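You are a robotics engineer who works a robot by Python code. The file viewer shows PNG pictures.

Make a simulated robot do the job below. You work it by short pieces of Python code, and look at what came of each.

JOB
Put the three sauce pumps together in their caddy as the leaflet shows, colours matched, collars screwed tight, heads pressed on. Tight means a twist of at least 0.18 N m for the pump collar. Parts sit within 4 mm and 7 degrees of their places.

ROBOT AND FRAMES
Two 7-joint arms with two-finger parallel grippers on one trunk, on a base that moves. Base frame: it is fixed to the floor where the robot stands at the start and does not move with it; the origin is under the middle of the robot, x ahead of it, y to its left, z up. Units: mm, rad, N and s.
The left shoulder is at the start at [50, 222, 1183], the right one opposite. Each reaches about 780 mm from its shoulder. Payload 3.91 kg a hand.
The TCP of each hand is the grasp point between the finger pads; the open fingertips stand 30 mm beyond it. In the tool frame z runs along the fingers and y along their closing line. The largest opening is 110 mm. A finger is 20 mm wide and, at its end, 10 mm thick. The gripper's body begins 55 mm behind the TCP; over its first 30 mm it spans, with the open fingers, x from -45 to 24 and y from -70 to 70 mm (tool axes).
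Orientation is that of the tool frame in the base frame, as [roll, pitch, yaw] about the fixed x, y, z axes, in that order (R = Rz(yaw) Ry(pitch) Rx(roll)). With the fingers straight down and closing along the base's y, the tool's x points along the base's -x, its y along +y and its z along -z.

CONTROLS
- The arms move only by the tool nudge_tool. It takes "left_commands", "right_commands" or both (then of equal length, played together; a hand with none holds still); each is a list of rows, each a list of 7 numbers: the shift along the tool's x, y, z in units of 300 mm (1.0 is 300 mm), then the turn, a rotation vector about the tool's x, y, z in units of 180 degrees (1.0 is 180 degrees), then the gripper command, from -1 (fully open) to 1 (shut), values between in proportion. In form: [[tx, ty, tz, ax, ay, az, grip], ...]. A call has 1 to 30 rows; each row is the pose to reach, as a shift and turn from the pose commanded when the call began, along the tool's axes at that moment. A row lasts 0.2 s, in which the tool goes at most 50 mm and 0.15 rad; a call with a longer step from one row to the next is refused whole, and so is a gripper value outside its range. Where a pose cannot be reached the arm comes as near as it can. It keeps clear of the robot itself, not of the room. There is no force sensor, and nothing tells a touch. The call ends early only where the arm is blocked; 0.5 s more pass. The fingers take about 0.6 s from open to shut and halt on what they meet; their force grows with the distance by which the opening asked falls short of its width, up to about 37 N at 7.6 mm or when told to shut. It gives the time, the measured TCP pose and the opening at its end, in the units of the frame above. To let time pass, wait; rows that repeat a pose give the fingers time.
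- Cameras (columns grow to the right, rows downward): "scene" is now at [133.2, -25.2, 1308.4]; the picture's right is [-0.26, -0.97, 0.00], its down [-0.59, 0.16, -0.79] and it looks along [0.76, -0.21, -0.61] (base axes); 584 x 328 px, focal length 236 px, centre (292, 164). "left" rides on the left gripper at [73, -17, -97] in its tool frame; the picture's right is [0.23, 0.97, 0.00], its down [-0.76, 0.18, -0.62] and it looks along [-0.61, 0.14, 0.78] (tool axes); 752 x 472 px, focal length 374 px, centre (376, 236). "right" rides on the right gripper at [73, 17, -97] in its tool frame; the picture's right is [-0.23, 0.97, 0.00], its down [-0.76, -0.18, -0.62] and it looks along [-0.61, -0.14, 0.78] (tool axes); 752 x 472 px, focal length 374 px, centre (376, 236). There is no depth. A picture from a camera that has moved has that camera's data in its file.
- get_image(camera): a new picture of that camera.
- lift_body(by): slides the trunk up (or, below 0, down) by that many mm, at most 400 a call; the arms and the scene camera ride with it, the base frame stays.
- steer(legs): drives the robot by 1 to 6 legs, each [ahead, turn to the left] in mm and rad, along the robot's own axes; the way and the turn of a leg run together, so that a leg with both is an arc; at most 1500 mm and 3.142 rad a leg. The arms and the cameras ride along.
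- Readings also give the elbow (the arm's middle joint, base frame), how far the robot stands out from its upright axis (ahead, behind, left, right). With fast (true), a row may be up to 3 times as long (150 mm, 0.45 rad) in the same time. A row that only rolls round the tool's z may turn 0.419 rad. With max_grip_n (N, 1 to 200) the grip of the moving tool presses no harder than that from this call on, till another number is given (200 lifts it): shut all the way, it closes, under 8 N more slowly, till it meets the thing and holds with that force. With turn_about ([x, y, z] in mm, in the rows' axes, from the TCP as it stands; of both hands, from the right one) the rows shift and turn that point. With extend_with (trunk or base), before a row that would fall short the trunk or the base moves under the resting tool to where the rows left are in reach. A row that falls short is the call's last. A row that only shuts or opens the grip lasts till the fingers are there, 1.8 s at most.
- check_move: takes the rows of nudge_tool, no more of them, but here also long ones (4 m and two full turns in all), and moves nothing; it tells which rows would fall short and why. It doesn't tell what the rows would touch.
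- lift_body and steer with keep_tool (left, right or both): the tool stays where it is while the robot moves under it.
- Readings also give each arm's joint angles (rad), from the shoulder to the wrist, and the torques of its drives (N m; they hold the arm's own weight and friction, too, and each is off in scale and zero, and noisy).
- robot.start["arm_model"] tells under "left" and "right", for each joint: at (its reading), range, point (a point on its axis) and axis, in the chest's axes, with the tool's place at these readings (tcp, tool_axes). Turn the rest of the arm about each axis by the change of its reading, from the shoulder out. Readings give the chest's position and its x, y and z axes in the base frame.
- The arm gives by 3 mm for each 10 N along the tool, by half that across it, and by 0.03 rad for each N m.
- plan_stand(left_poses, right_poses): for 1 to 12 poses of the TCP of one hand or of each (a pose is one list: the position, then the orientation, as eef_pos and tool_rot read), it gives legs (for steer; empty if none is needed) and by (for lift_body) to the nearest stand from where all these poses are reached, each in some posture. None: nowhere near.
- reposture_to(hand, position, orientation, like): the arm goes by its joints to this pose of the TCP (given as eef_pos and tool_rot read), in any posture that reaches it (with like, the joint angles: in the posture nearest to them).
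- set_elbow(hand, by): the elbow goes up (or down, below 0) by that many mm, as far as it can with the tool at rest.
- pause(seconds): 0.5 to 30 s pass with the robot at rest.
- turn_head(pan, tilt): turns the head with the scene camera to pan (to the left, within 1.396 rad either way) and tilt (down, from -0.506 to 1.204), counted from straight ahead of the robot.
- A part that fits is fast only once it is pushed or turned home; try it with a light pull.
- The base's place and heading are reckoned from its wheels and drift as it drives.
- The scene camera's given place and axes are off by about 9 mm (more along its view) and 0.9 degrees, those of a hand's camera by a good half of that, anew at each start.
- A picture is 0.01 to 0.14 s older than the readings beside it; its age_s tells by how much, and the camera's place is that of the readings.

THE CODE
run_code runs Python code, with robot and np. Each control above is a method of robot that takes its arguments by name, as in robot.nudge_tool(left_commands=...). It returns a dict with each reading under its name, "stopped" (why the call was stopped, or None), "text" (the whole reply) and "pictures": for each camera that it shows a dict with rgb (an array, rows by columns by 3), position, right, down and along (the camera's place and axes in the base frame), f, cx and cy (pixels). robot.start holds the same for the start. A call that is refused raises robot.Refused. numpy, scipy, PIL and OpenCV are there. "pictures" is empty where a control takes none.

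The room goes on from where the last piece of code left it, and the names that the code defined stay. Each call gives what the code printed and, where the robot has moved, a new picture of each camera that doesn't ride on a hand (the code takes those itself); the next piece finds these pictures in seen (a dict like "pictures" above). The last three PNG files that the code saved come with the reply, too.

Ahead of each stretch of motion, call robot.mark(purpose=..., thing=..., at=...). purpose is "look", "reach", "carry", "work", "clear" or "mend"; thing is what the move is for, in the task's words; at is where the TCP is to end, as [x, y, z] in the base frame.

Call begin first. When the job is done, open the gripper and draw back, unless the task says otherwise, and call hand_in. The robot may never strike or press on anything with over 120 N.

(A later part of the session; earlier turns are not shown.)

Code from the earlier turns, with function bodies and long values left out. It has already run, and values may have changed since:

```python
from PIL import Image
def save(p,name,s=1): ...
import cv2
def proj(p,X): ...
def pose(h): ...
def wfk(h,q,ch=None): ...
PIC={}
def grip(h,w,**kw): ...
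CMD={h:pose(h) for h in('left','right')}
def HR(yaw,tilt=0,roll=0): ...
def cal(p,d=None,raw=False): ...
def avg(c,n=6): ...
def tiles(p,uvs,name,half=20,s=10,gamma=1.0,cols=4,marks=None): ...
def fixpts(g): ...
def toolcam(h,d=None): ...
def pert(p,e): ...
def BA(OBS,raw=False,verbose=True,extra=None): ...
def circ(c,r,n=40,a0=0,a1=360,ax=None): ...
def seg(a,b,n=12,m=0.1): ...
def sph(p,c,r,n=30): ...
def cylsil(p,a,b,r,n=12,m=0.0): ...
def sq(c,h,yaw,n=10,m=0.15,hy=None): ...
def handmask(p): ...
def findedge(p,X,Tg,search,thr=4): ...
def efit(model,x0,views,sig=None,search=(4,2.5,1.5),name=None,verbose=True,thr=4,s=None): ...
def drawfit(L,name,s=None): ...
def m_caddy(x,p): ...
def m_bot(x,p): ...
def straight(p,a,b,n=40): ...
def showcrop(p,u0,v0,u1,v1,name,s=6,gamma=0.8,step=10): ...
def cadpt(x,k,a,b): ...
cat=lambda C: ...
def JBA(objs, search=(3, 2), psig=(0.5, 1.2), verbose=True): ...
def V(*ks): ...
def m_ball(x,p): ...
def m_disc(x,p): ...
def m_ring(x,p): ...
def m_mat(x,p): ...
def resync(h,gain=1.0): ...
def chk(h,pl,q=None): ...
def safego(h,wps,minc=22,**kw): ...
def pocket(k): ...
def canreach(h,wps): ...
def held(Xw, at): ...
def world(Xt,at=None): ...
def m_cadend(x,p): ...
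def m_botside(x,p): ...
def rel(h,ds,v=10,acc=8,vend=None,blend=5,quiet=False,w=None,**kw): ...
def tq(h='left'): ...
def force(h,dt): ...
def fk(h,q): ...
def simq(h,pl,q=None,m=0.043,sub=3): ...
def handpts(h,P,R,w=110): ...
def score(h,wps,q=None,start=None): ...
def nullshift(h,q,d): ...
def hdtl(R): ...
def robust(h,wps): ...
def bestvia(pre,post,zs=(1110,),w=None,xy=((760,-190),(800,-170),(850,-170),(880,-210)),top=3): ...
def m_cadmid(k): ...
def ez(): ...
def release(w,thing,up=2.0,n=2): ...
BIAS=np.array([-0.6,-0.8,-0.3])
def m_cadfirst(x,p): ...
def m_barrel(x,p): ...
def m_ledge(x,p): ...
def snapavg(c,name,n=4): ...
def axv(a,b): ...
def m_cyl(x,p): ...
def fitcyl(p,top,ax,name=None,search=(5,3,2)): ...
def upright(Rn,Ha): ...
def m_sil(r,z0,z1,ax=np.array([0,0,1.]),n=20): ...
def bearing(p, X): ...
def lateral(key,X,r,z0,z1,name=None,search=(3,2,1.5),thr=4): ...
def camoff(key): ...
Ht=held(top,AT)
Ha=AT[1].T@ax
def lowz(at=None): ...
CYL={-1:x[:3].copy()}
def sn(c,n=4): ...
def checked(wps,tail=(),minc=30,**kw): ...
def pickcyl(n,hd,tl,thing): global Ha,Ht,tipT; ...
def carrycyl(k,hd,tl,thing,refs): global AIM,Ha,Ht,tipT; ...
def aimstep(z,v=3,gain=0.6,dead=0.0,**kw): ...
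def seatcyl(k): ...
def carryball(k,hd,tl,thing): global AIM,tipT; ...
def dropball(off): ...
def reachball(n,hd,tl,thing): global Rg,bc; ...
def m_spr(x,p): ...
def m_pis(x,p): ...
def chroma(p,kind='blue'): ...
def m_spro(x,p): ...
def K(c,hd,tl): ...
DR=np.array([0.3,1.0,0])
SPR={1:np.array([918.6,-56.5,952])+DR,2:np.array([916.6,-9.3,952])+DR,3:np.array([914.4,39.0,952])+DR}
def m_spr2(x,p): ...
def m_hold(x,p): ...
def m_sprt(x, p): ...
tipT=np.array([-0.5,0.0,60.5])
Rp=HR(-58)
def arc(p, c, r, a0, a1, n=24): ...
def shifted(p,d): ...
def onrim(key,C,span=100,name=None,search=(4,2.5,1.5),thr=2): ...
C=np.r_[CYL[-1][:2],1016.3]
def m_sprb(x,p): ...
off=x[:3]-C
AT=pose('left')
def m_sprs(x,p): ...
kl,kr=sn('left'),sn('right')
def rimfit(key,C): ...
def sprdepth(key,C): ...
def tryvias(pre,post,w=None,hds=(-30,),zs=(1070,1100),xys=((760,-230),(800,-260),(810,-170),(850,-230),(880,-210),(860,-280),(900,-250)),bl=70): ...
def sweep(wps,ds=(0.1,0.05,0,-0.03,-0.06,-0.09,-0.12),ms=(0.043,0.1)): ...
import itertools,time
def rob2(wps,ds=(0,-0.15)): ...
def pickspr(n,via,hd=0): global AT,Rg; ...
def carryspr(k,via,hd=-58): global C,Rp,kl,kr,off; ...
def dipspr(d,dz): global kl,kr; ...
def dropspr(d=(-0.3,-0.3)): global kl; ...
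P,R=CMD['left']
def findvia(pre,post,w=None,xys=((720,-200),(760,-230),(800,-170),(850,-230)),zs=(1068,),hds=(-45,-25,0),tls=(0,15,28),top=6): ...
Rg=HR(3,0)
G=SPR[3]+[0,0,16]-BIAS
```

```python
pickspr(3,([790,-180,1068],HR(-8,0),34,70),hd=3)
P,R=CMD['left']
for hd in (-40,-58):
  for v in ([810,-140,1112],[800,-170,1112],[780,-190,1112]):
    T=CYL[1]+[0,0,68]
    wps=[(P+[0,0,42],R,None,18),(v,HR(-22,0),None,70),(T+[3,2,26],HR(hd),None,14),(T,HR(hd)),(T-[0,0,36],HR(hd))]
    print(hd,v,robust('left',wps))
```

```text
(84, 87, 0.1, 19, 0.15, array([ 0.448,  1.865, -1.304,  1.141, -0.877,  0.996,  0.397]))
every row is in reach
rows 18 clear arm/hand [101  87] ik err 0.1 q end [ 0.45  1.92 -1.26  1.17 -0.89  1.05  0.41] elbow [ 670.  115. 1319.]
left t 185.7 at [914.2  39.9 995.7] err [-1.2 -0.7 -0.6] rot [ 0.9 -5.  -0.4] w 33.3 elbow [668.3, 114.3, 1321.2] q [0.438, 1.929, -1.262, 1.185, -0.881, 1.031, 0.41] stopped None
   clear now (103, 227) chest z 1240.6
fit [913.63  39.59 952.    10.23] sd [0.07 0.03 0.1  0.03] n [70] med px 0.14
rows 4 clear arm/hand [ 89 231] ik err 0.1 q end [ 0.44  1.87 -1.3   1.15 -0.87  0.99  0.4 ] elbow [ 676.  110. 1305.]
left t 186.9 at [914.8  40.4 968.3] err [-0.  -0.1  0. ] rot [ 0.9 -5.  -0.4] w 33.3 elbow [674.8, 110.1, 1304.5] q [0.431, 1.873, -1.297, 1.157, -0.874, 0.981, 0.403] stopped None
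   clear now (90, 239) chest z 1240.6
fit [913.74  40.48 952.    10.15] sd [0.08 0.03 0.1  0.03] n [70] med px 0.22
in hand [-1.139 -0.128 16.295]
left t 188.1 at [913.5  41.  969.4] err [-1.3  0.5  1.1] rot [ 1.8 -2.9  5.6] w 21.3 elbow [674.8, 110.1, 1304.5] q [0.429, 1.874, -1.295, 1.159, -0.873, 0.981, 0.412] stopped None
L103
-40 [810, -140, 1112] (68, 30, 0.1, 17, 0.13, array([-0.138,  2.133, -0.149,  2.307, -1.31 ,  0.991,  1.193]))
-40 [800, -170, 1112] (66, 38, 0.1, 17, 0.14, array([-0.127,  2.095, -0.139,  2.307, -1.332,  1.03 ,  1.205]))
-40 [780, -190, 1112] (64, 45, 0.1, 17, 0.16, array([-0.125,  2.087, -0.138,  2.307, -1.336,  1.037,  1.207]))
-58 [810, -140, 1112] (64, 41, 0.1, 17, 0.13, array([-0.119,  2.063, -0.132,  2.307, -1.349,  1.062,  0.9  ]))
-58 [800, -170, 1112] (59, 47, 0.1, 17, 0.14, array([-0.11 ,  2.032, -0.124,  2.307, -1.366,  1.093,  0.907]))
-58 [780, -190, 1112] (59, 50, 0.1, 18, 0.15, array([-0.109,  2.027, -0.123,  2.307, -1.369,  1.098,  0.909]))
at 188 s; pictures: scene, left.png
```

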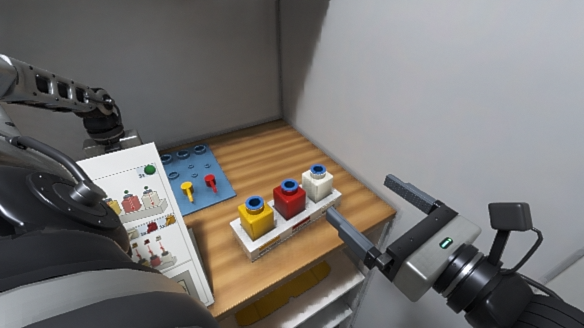

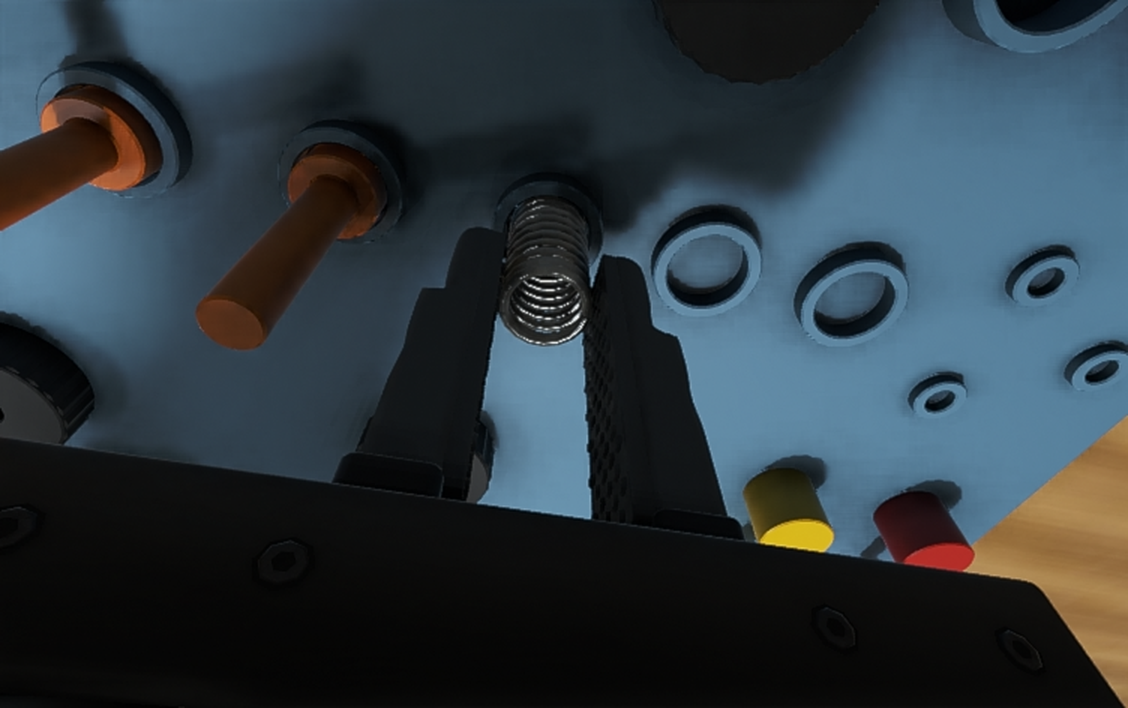

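```python
carryspr(1,([790,-185,1112],HR(-22,0),None,70),hd=-55)
```

```text
(54, 48, 0.1, 17, 0.16, array([-0.124,  2.024, -0.127,  2.308, -1.385,  1.086,  0.967]))
every row is in reach
rows 19 clear arm/hand [82 47] ik err 0.1 q end [ 0.01  2.06 -0.12  2.3  -1.26  1.17  0.91] elbow [ 665.   60. 1380.]
left t 192.4 at [ 604.5 -201.  1080.5] err [ 0.1  0.  -1.8] rot [-1.5 -3.   0.9] w 21.3 elbow [670.7, 62.3, 1368.5] q [-0.009, 2.03, -0.099, 2.302, -1.285, 1.196, 0.934] stopped None
   clear now (92, 53) chest z 1242.3
L104 R105
fit [ 604.69 -201.11   18.35   11.99] sd [0.08 0.08 0.07 0.07] n [47] med px 0.26
fit [ 603.38 -201.95   18.6    11.29] sd [0.23 0.14 0.16 0.12] n [59] med px 0.28
expected [0.249 0.641 4.699]
fit [ 604.06 -201.27 1020.7    10.69] sd [0.05 0.05 0.15 0.04] n [42, 51] med px 0.33
tip-rim [-0.196  0.221  4.397]
at 192 s; pictures: scene, c.png
```

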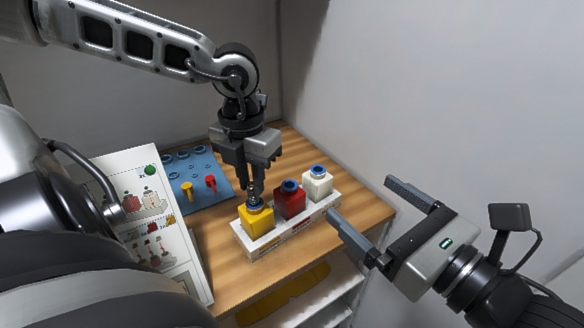

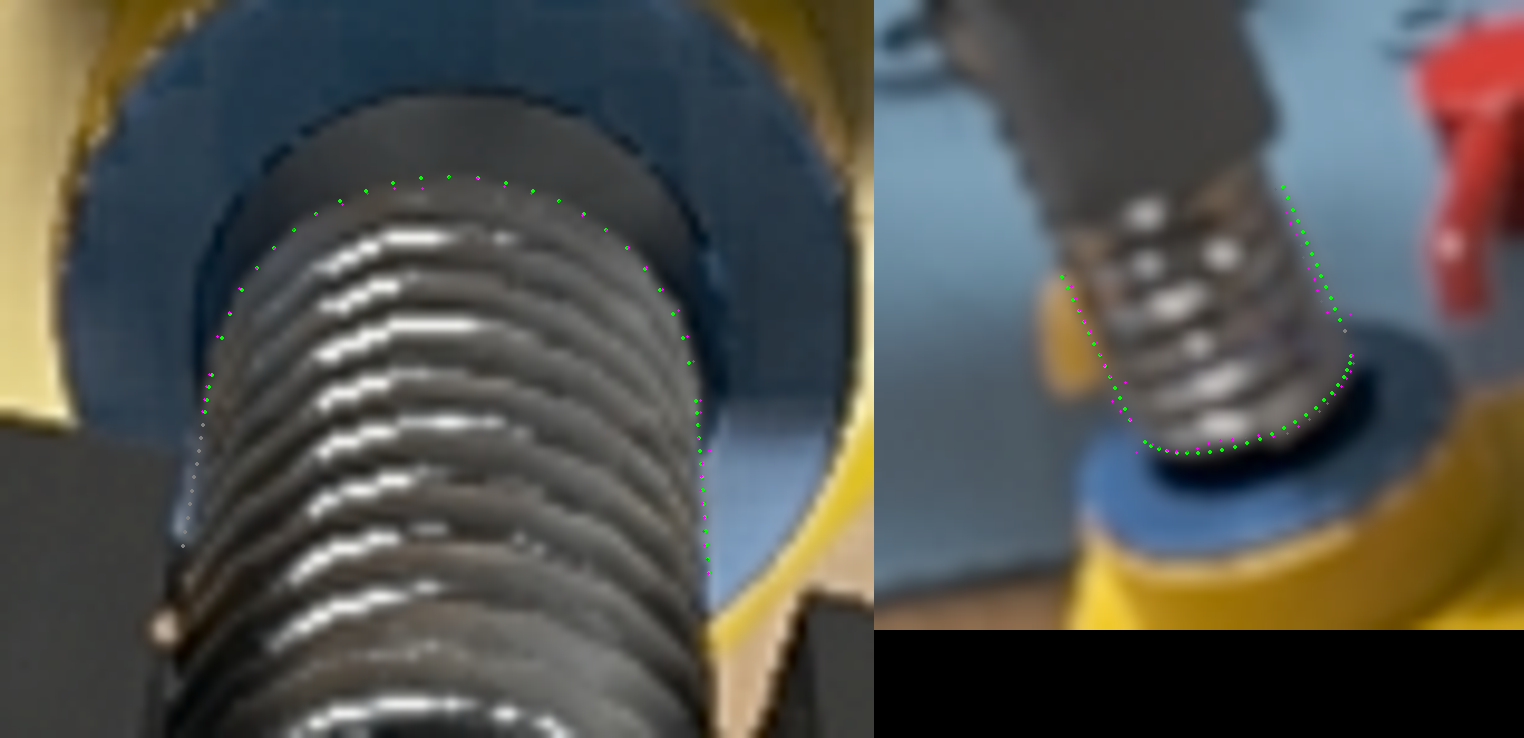

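```python
dipspr([-0.1,-0.45],10)
```

```text
left t 193.4 at [ 604.5 -201.4 1072.6] err [0.2 0.1 0.3] rot [ 0.4 -4.1  0.9] w 21.3 elbow [674.7, 57.4, 1368.7] q [-0.038, 2.021, -0.101, 2.302, -1.312, 1.176, 0.944] stopped None
L106 R107 moved [ 0.  -0.4 -7.9]
at 193 s; pictures: scene, c.png
```

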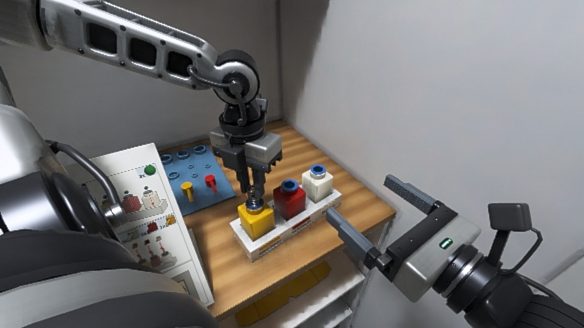

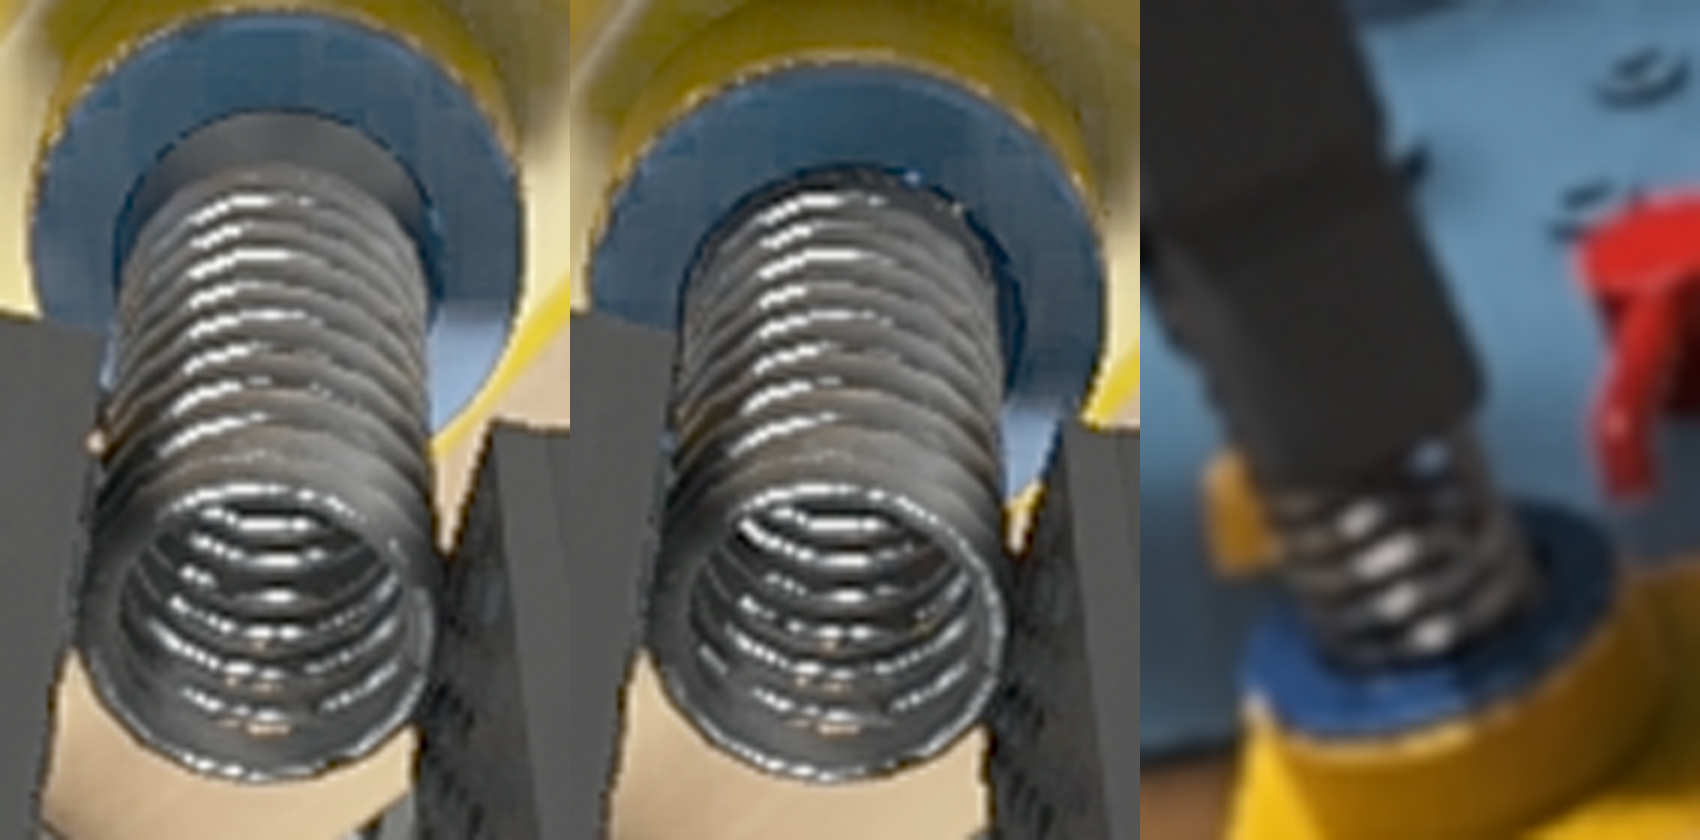

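```python
x=dropspr((-0.5,-0.4))
PIS={1:np.array([911.8,95.3,977])+DR,2:np.array([909.5,151.1,977])+DR,3:np.array([907.0,206.8,977])+DR}
for n in (1,2): efit(m_pis,[*PIS[n][:2],11.1,921,5.9],V('L103'),[3,3,.5,1,.3],search=(6,3,2),name='f%d.png'%n,thr=2)
P,R=CMD['left']; Rg=HR(6,0); G=PIS[1]+[0,0,5]-BIAS
via=findvia([(P+[5,0,35],R,33,20)],[(G+[-6,-12,75],Rg,28,30),(G+[0,0,38],Rg,28),(G,Rg)],30,xys=((720,-200),(760,-200),(800,-170),(850,-150),(850,-200)),hds=(-40,-20,0))
```

```text
left t 194.5 at [ 603.1 -202.7 1048.9] err [-0.7 -0.8 -1. ] rot [-0.7 -2.5  0.9] w 21.3 elbow [678.2, 48.8, 1358.6] q [-0.126, 1.998, -0.093, 2.304, -1.388, 1.127, 0.977] stopped None
finger 1018.8524303655831 ez -1.0
L108
fit [ 603.14 -201.94 1015.24] sd [0.14 0.14 0.29] n [59] med px 0.52
0:5 1:6 2:6 3:6 4:6 5:6 6:5 7:5 8:4 9:4 10:4 11:4 12:3 13:3 14:3 15:3 16:3 17:2 18:2 19:2 20:2 21:2 22:2 23:2 24:1 25:1 26:2 27:5 28:20 29:35 30:33 31:34 32:13 33:4 34:9 35:27 36:26 37:11 38:7 39:16 40:47 41:34 42:10 43:13 44:34
fit [910.    97.31  11.29 920.87   5.98] sd [0.05 0.04 0.03 0.12 0.03] n [53] med px 0.14
fit [907.66 153.12  11.22 921.24   5.9 ] sd [0.51 0.66 0.08 0.95 0.3 ] n [34] med px 0.12
(70, 52, 0.1, 17, (720, -200), 1068, -40, 0, array([ 0.6 ,  1.93, -1.51,  1.12, -0.8 ,  1.01,  0.3 ]), array([ 664.,  132., 1315.]))
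(73, 53, 0.1, 18, (760, -200), 1068, -40, 0, array([ 0.58,  1.93, -1.5 ,  1.12, -0.79,  1.  ,  0.3 ]), array([ 664.,  131., 1316.]))
(74, 53, 0.1, 19, (850, -200), 1068, -40, 0, array([ 0.54,  1.93, -1.49,  1.12, -0.76,  0.99,  0.29]), array([ 665.,  128., 1318.]))
(73, 52, 0.1, 19, (760, -200), 1068, -20, 0, array([ 0.6 ,  1.93, -1.51,  1.12, -0.81,  1.01,  0.3 ]), array([ 664.,  133., 1314.]))
(74, 52, 0.1, 19, (850, -200), 1068, -20, 0, array([ 0.57,  1.93, -1.5 ,  1.12, -0.78,  1.  ,  0.29]), array([ 665.,  130., 1316.]))
(72, 49, 0.1, 18, (800, -170), 1068, -40, 0, array([ 0.56,  1.93, -1.5 ,  1.12, -0.78,  1.  ,  0.29]), array([ 665.,  130., 1317.]))
at 195 s; pictures: scene, d.png, f1.png, f2.png
```

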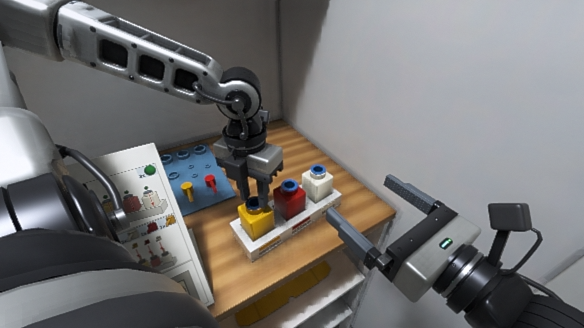

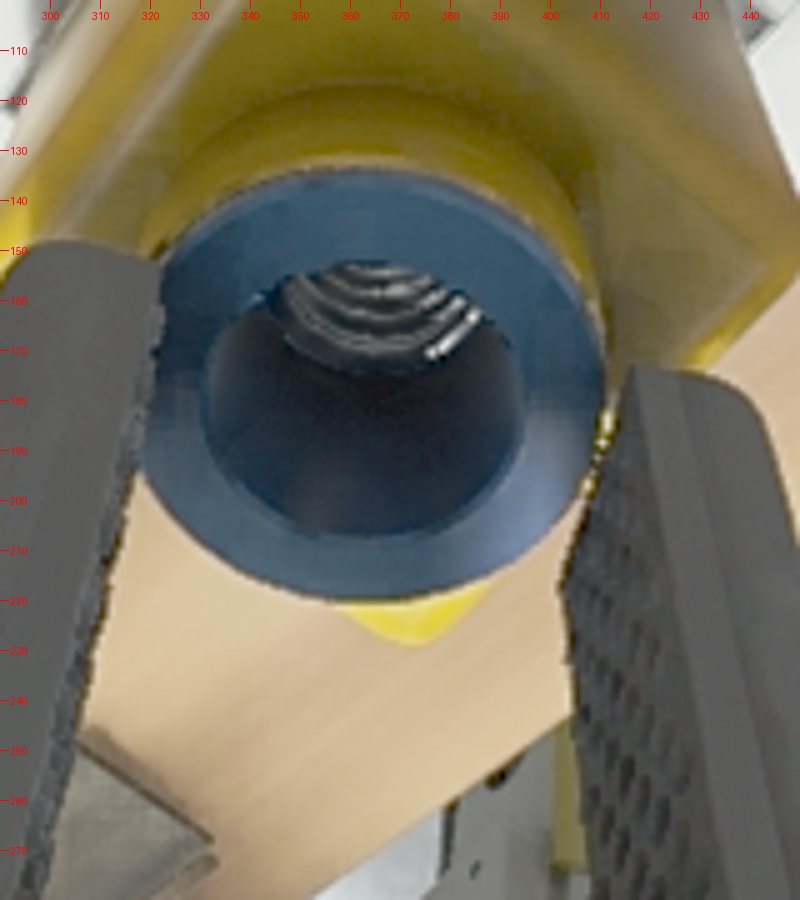

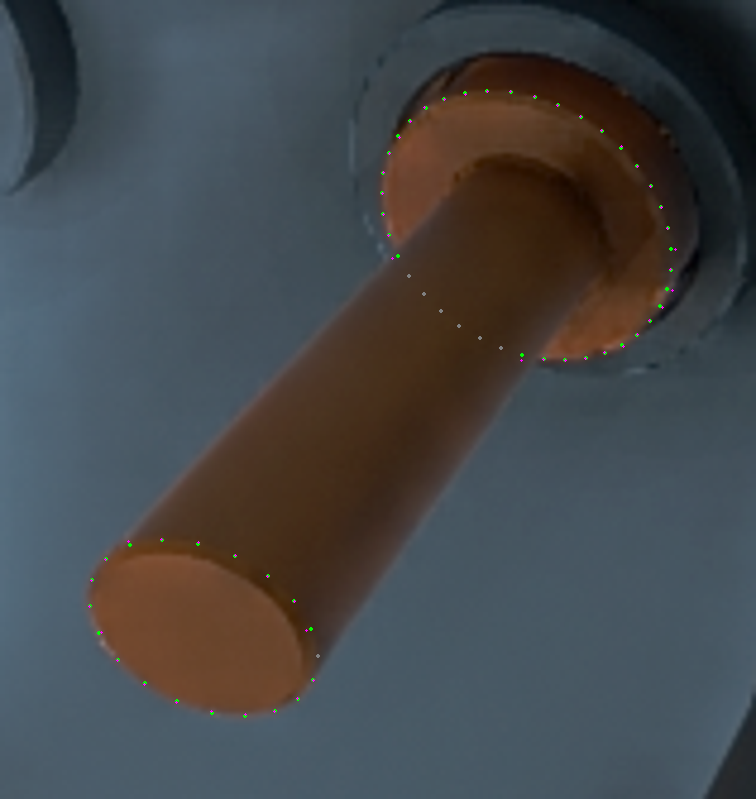

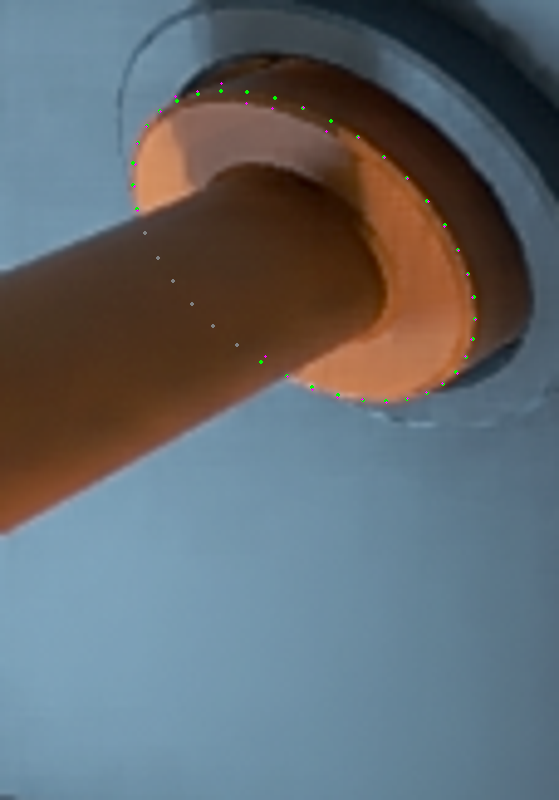

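```python
PIS[1][:2]=[910.9,96.8]; PIS[2][:2]=[908.6,152.6]; PIS[3][:2]=[906.2,208.3]
def m_pis2(x,p):  # top centre xyz, lean (mrad)
    top=np.array(x[:3]); ax=axv(x[3],x[4]); h=top-56.6*ax
    return [circ(top-0.9*ax,6.0,20,ax=ax),circ(h,11.3,40,ax=ax)]+cylsil(p,top-3*ax,top-50*ax,6.0,16)
def pickpis(n,via,hd=6,lift=35):
    global Rg,AT,Ht,Ha
    P,R=CMD['left']; Rg=HR(hd,0); G=PIS[n]+[0,0,5]-BIAS
    robot.mark(purpose='reach',thing='piston',at=G.tolist())
    checked([(P+[5,0,lift],R,33,20),via,(G+[-6,-12,75],Rg,28,30),(G+[0,0,38],Rg,28)],[(G,Rg)])
    k=sn('left'); xs=efit(m_pis,[*PIS[n][:2],11.3,921,6.0],V(k),[3,3,.1,.5,.1],search=(6,3,2),thr=2); save(PIC[k],'a.png',1.5); print(k)
    assert np.hypot(*(xs[:2]-PIS[n][:2]))<3
    c=np.r_[(xs[:2]*2+PIS[n][:2])/3,977]; G=c+[0,0,5]-[-0.5,0.3,-0.7]
    safego('left',[(G+[0,0,12],Rg,28),(G,Rg,28)],v=16,acc=10,vend=4,blend=6)
    k=sn('left'); xs=efit(m_pis,[*c[:2],11.3,921,6.0],V(k),[3,3,.1,.5,.1],search=(6,3,2),thr=2); h=held([*xs[:2],977],pose('left')); print('in hand',h)
    assert abs(h[0])<2.5 and abs(h[1])<2
    grip('left',0,max_grip_n=16); k=sn('left'); AT=pose('left'); save(PIC[k],'left.png',1.5); print(k)
    x=efit(m_pis2,[*xs[:2],977.3,0,0],V(k),[3,3,.5,30,30],search=(5,3,2),thr=2,name='c.png'); Ht=held(x[:3],AT); Ha=AT[1].T@axv(x[3],x[4]); print(Ht,Ha)
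pickpis(1,([760,-200,1068],HR(-40,0),30,70))
```

```text
(75, 53, 0.1, 18, 0.16, array([ 0.578,  1.937, -1.508,  1.123, -0.786,  0.997,  0.296]))
every row is in reach
rows 17 clear arm/hand [82 53] ik err 0.1 q end [ 0.56  2.01 -1.43  1.15 -0.81  1.07  0.31] elbow [ 654.  136. 1336.]
left t 199.6 at [ 910.9   98.  1020. ] err [-0.6  0.4 -0.3] rot [ 5.1 -4.5  5.3] w 32.2 elbow [654.3, 136.8, 1337.2] q [0.552, 2.018, -1.431, 1.162, -0.801, 1.061, 0.318] stopped None
   clear now (113, 214) chest z 1242.3
fit [911.33  96.39  10.94 920.85   5.92] sd [0.06 0.05 0.05 0.26 0.04] n [53] med px 0.31
L109
rows 4 clear arm/hand [ 96 218] ik err 0.1 q end [ 0.57  1.94 -1.5   1.12 -0.78  1.    0.3 ] elbow [ 664.  130. 1317.]
left t 201.4 at [910.6  96.5 981.8] err [-1.1  0.3 -0.9] rot [ 2.9 -2.7  5.3] w 28.0 elbow [662.6, 131.0, 1316.4] q [0.562, 1.941, -1.501, 1.131, -0.778, 0.99, 0.302] stopped None
   clear now (96, 228) chest z 1242.3
fit [910.81  96.77  11.16 921.14   5.9 ] sd [0.05 0.04 0.04 0.18 0.03] n [51] med px 0.2
in hand [ 0.221 -0.234  4.801]
left t 202.8 at [909.9  96.9 983.1] err [-1.8  0.7  0.4] rot [ 2.9 -2.7  5.3] w 10.8 elbow [662.6, 131.0, 1316.4] q [0.56, 1.943, -1.499, 1.131, -0.778, 0.991, 0.302] stopped None
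L111
fit [909.06  96.68 976.99  -9.72  -1.88] sd [0.27 0.21 0.37 3.14 3.87] n [42] med px 0.14
[-0.875  0.143  6.104] [-0.007 -0.002 -1.   ]
at 203 s; pictures: scene, a.png, left.png, c.png
```

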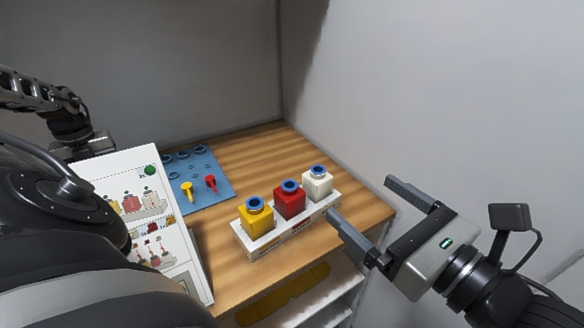

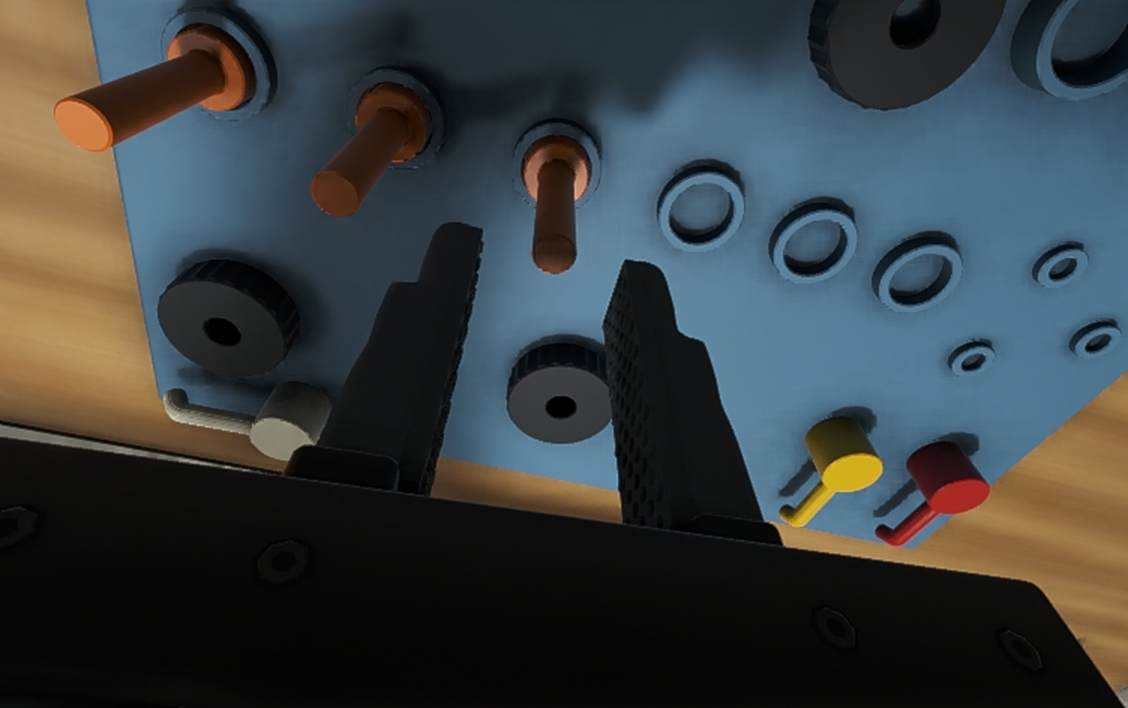

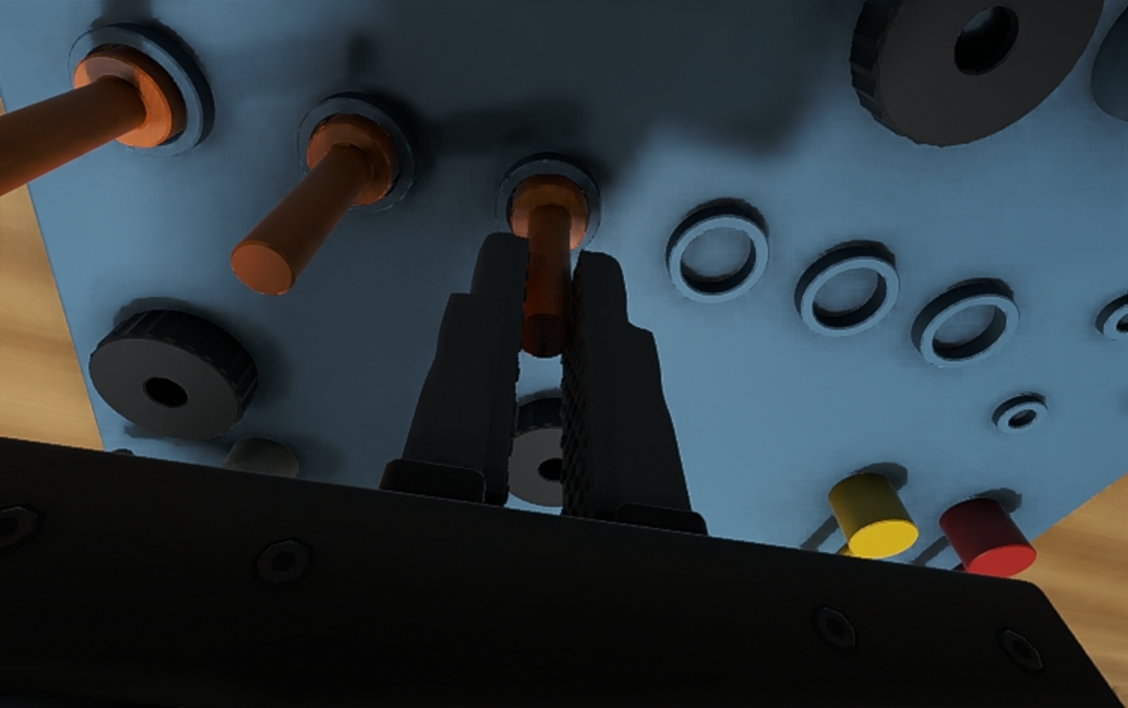

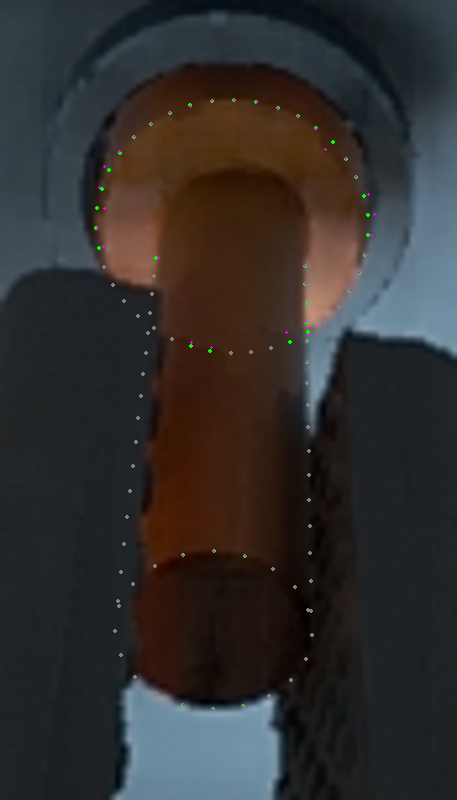

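```python
def m_pish(x,p):   # bottom centre xyz, r : the head's side and its edges
    c=np.array(x[:3])
    if p['cam']=='left': return [arc(p,c+[0,0,0.7],x[3],-60,60,20),arc(p,c+[0,0,13.6],x[3],-115,115,36)]
    return cylsil(p,c+[0,0,2],c+[0,0,12],x[3],10)+[arc(p,c+[0,0,0.7],x[3],-75,75,24)]+cylsil(p,c+[0,0,24],c+[0,0,40],6.0,12)
def carrypis(k,via,hd=-58,lift=42):
    global C,off,kl,kr,Rp,tipT
    tipT=Ht-70.3*Ha; Rp=upright(HR(hd),Ha); C=np.r_[CYL[k][:2],1016.3]; T=C+[0,0,6]-Rp@tipT-[0.3,-0.5,-0.8]; P,R=CMD['left']
    robot.mark(purpose='carry',thing='piston',at=(T-[0,0,33]).tolist())
    checked([(P+[0,0,lift],R,None,18),via,(T+[3,2,24],Rp,None,14),(T,Rp)],[(T-[0,0,38],Rp)],v=38,acc=10,vend=3)
    meas_pis()
def meas_pis():
    global off,kl,kr
    kl,kr=sn('left'),sn('right'); print(kl,kr)
    pl_=onrim(kl,C,name='a.png'); pr_=onrim(kr,C); x0=world(tipT); print('expected',x0-C)
    x=efit(m_pish,[*x0,11.3],[pl_,pr_],[3,3,4,.1],search=(4,2.5,1.5),name='c.png',thr=2); off=x[:3]-C; print('tip-rim',off)
carrypis(-1,([820,-150,1120],HR(-22,0),None,70))
```

```text
(96, 123, 0.1, 20, 0.17, array([-0.819,  2.455,  0.429,  1.632, -0.948,  1.036,  0.656]))
every row is in reach
rows 22 clear arm/hand [ 99 121] ik err 0.1 q end [-0.74  2.45  0.44  1.62 -0.91  1.13  0.64] elbow [ 639. -109. 1404.]
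left t 207.5 at [ 634.1 -373.6 1099.3] err [ 0.6 -0.6 -0.2] rot [-5.1 -3.   7.3] w 10.8 elbow [658.5, -102.8, 1384.8] q [-0.787, 2.377, 0.56, 1.627, -1.018, 1.196, 0.702] stopped None
   clear now (144, 228) chest z 1240.3
L112 R113
fit [ 633.54 -372.61   18.47   12.21] sd [0.08 0.08 0.05 0.06] n [49] med px 0.18
fit [ 632.33 -372.44   18.17   11.36] sd [0.2  0.09 0.15 0.11] n [52] med px 0.2
expected [ 0.552 -0.531  6.597]
fit [ 633.48 -373.49 1023.55   11.18] sd [0.05 0.05 0.1  0.04] n [46, 68] med px 0.24
tip-rim [ 0.306 -0.735  7.245]
at 208 s; pictures: scene, a.png, c.png
```

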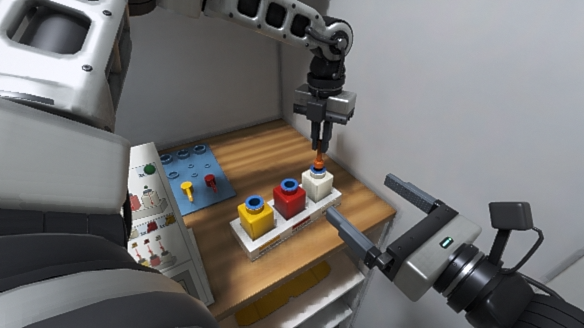

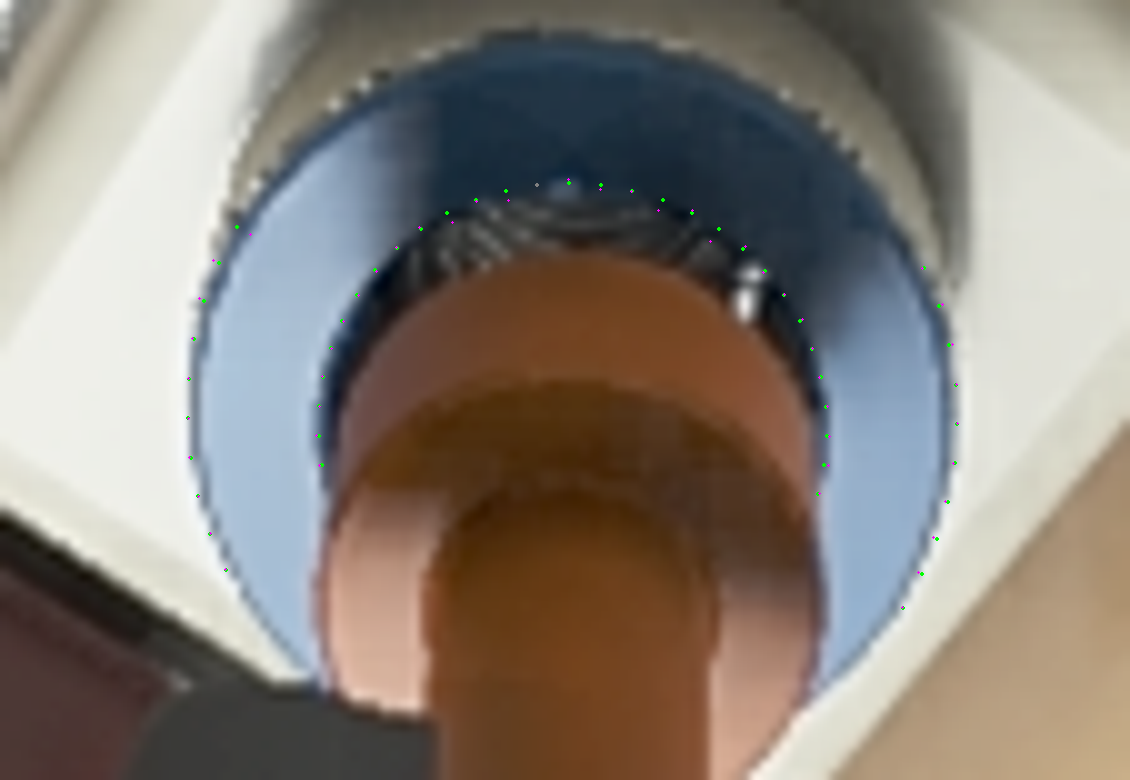

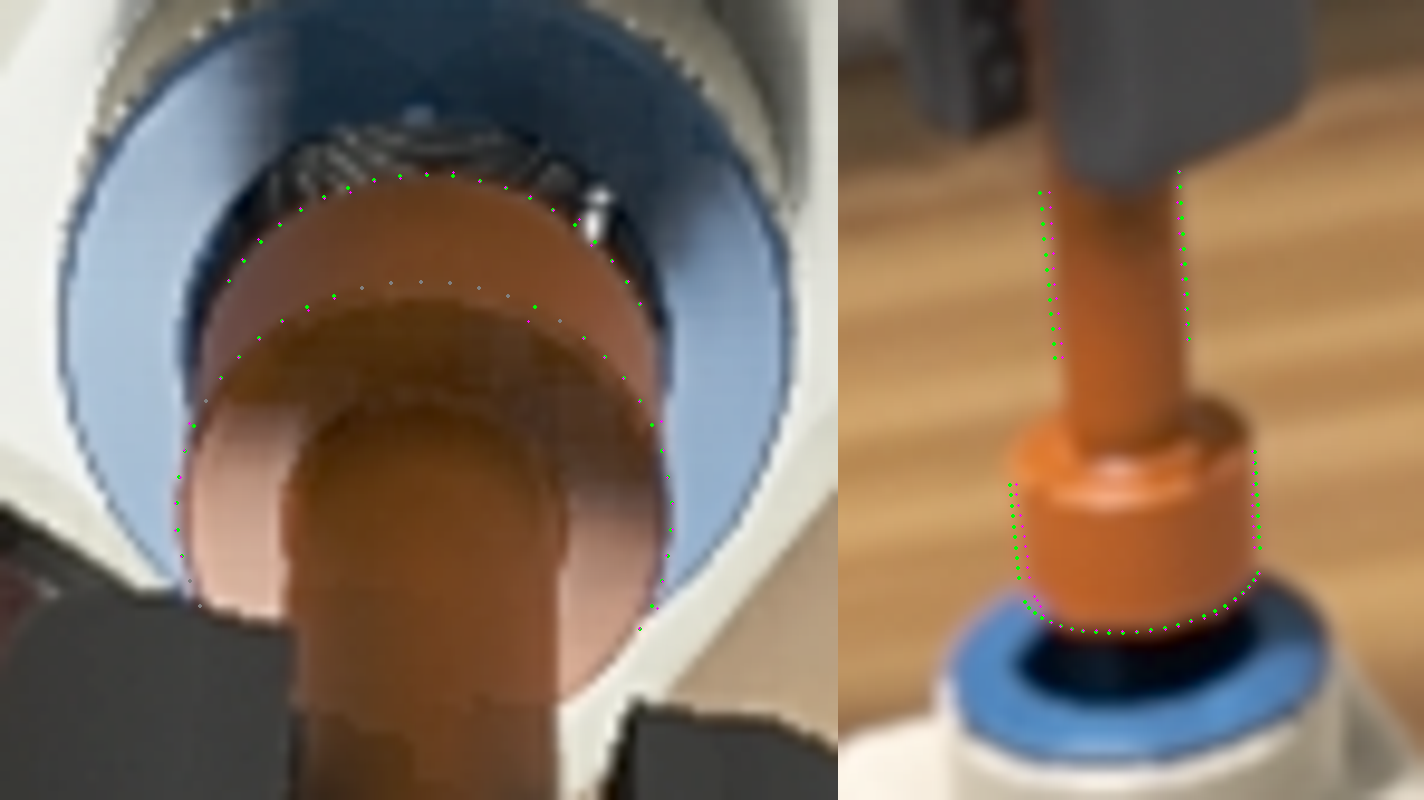

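```python
def dippis(d,dz):
    global kl,kr
    AT=pose('left'); k0=kl
    rel('left',[[d[0],d[1],-dz*0.25],[d[0],d[1],-dz]],v=3.5,acc=3.5,vend=2.5,blend=1)
    kl,kr=sn('left'),sn('right'); print(kl,kr,'moved',pose('left')[0]-AT[0])
    ims=[cv2.resize((255*(PIC[key]['rgb'][95:235,320:415]/255.)**0.6).astype(np.uint8),None,fx=6,fy=6,interpolation=cv2.INTER_CUBIC) for key in (k0,kl)]
    u,v=proj(V(kr)[0],C).astype(int); ims.append(cv2.resize(PIC[kr]['rgb'][v-60:v+24,u-28:u+28],None,fx=10,fy=10,interpolation=cv2.INTER_CUBIC))
    Image.fromarray(np.hstack(ims)).save('c.png')
dippis([-0.5,0.65],11.5)
```

```text
left t 208.7 at [ 632.7 -372.  1087.4] err [-0.3  0.3 -0.6] rot [-5.1 -3.   7.3] w 10.8 elbow [653.2, -101.5, 1381.1] q [-0.803, 2.375, 0.55, 1.635, -1.028, 1.169, 0.707] stopped None
L114 R115 moved [ -1.4   1.6 -11.9]
at 209 s; pictures: scene, c.png
```

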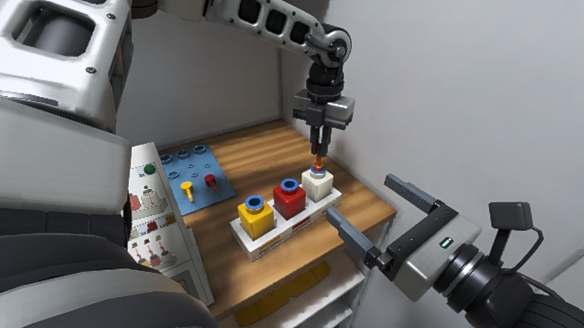

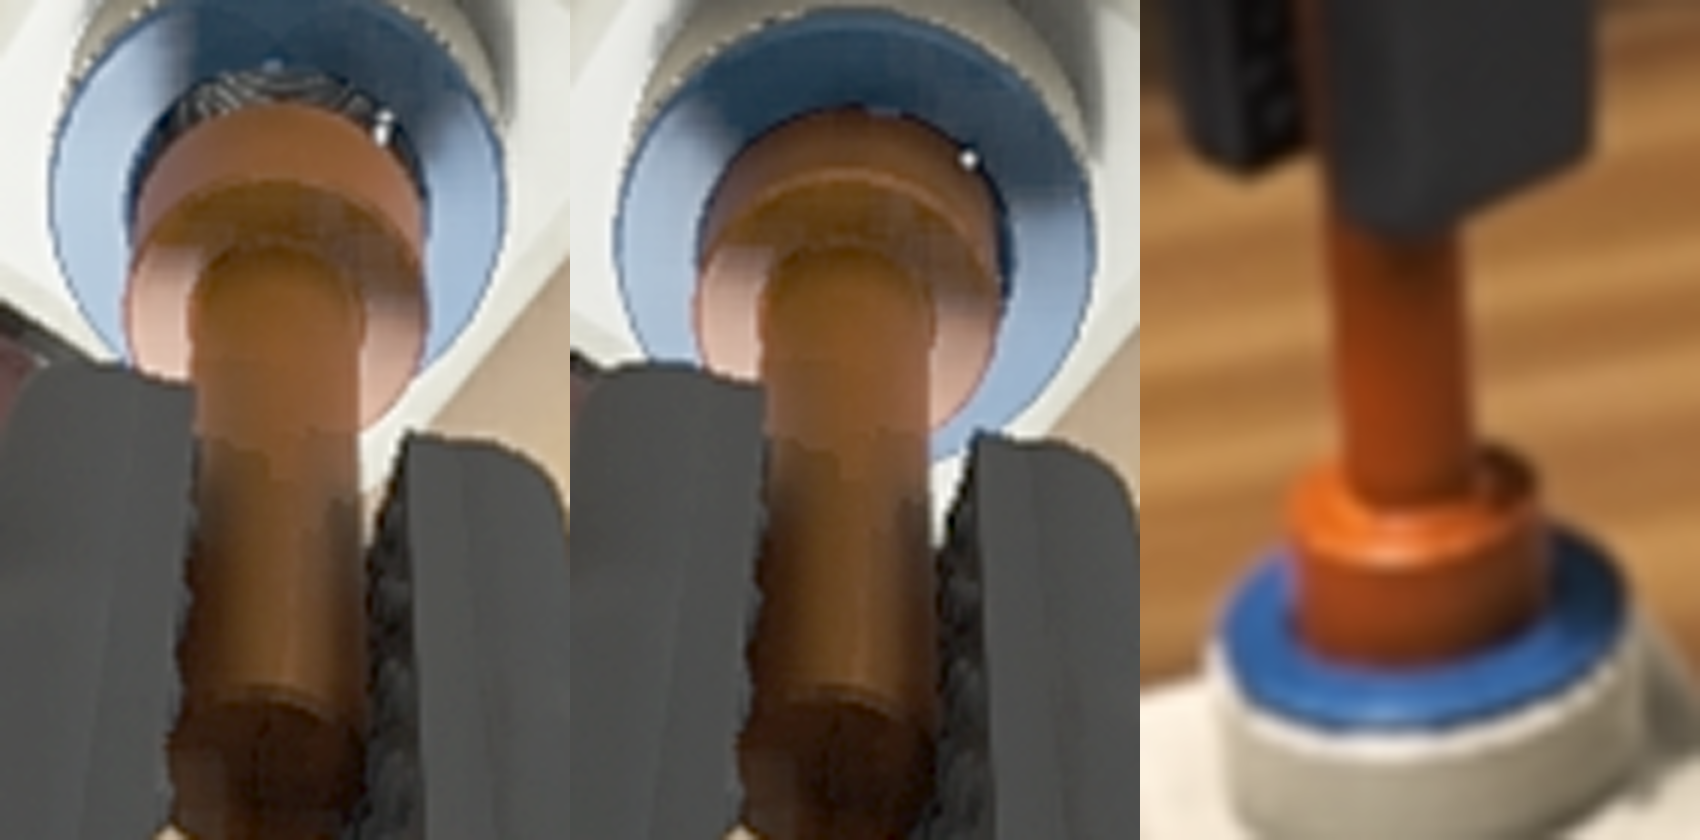

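```python
def m_stem(x,p):  # top centre, lean
    top=np.array(x[:3]); ax=axv(x[3],x[4]); return [circ(top-0.9*ax,6.0,24,ax=ax)]+cylsil(p,top-3*ax,top-36*ax,6.0,16)
def droppis(dz,d=(-0.3,-0.3)):
    global kl,kr
    rel('left',[[d[0],d[1],-dz]],v=10,acc=5,vend=3); print('ez',ez()); k0=sn('left'); assert ez()<2.2
    release(28,'piston',up=0,n=2)
    kl,kr=sn('left'),sn('right'); print(kl,kr)
    ims=[cv2.resize((255*(PIC[key]['rgb'][105:245,315:415]/255.)**0.6).astype(np.uint8),None,fx=6,fy=6,interpolation=cv2.INTER_CUBIC) for key in (k0,kl)]
    u,v=proj(V(kr)[0],C).astype(int); ims.append(cv2.resize(PIC[kr]['rgb'][v-60:v+24,u-28:u+28],None,fx=10,fy=10,interpolation=cv2.INTER_CUBIC))
    Image.fromarray(np.hstack(ims)).save('c.png')
    t=world(Ht); x=efit(m_stem,[*t,0,0],[onrim(kl,C,span=70)],[1,1,3,15,15],search=(5,3,2),thr=2,name='a.png'); print('stem top - rim',x[:3]-C,'held at',t-C)
droppis(22)
```

```text
left t 209.8 at [ 632.4 -373.5 1066.6] err [-0.3 -0.9  0.6] rot [-6.8 -4.   7.3] w 10.8 elbow [655.3, -110.5, 1376.0] q [-0.848, 2.382, 0.538, 1.641, -1.045, 1.115, 0.717] stopped None
ez 0.6015027419118724
L117 R118
fit [ 633.08 -373.7    18.35   11.58] sd [0.12 0.13 0.07 0.13] n [46] med px 0.21
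fit [ 631.92 -371.83 1060.75   -1.17    2.73] sd [0.21 0.21 0.38 6.45 6.81] n [53] med px 0.19
stem top - rim [-1.257  0.921 44.452] held at [-1.35  -0.386 42.395]
at 211 s; pictures: scene, c.png, a.png
```

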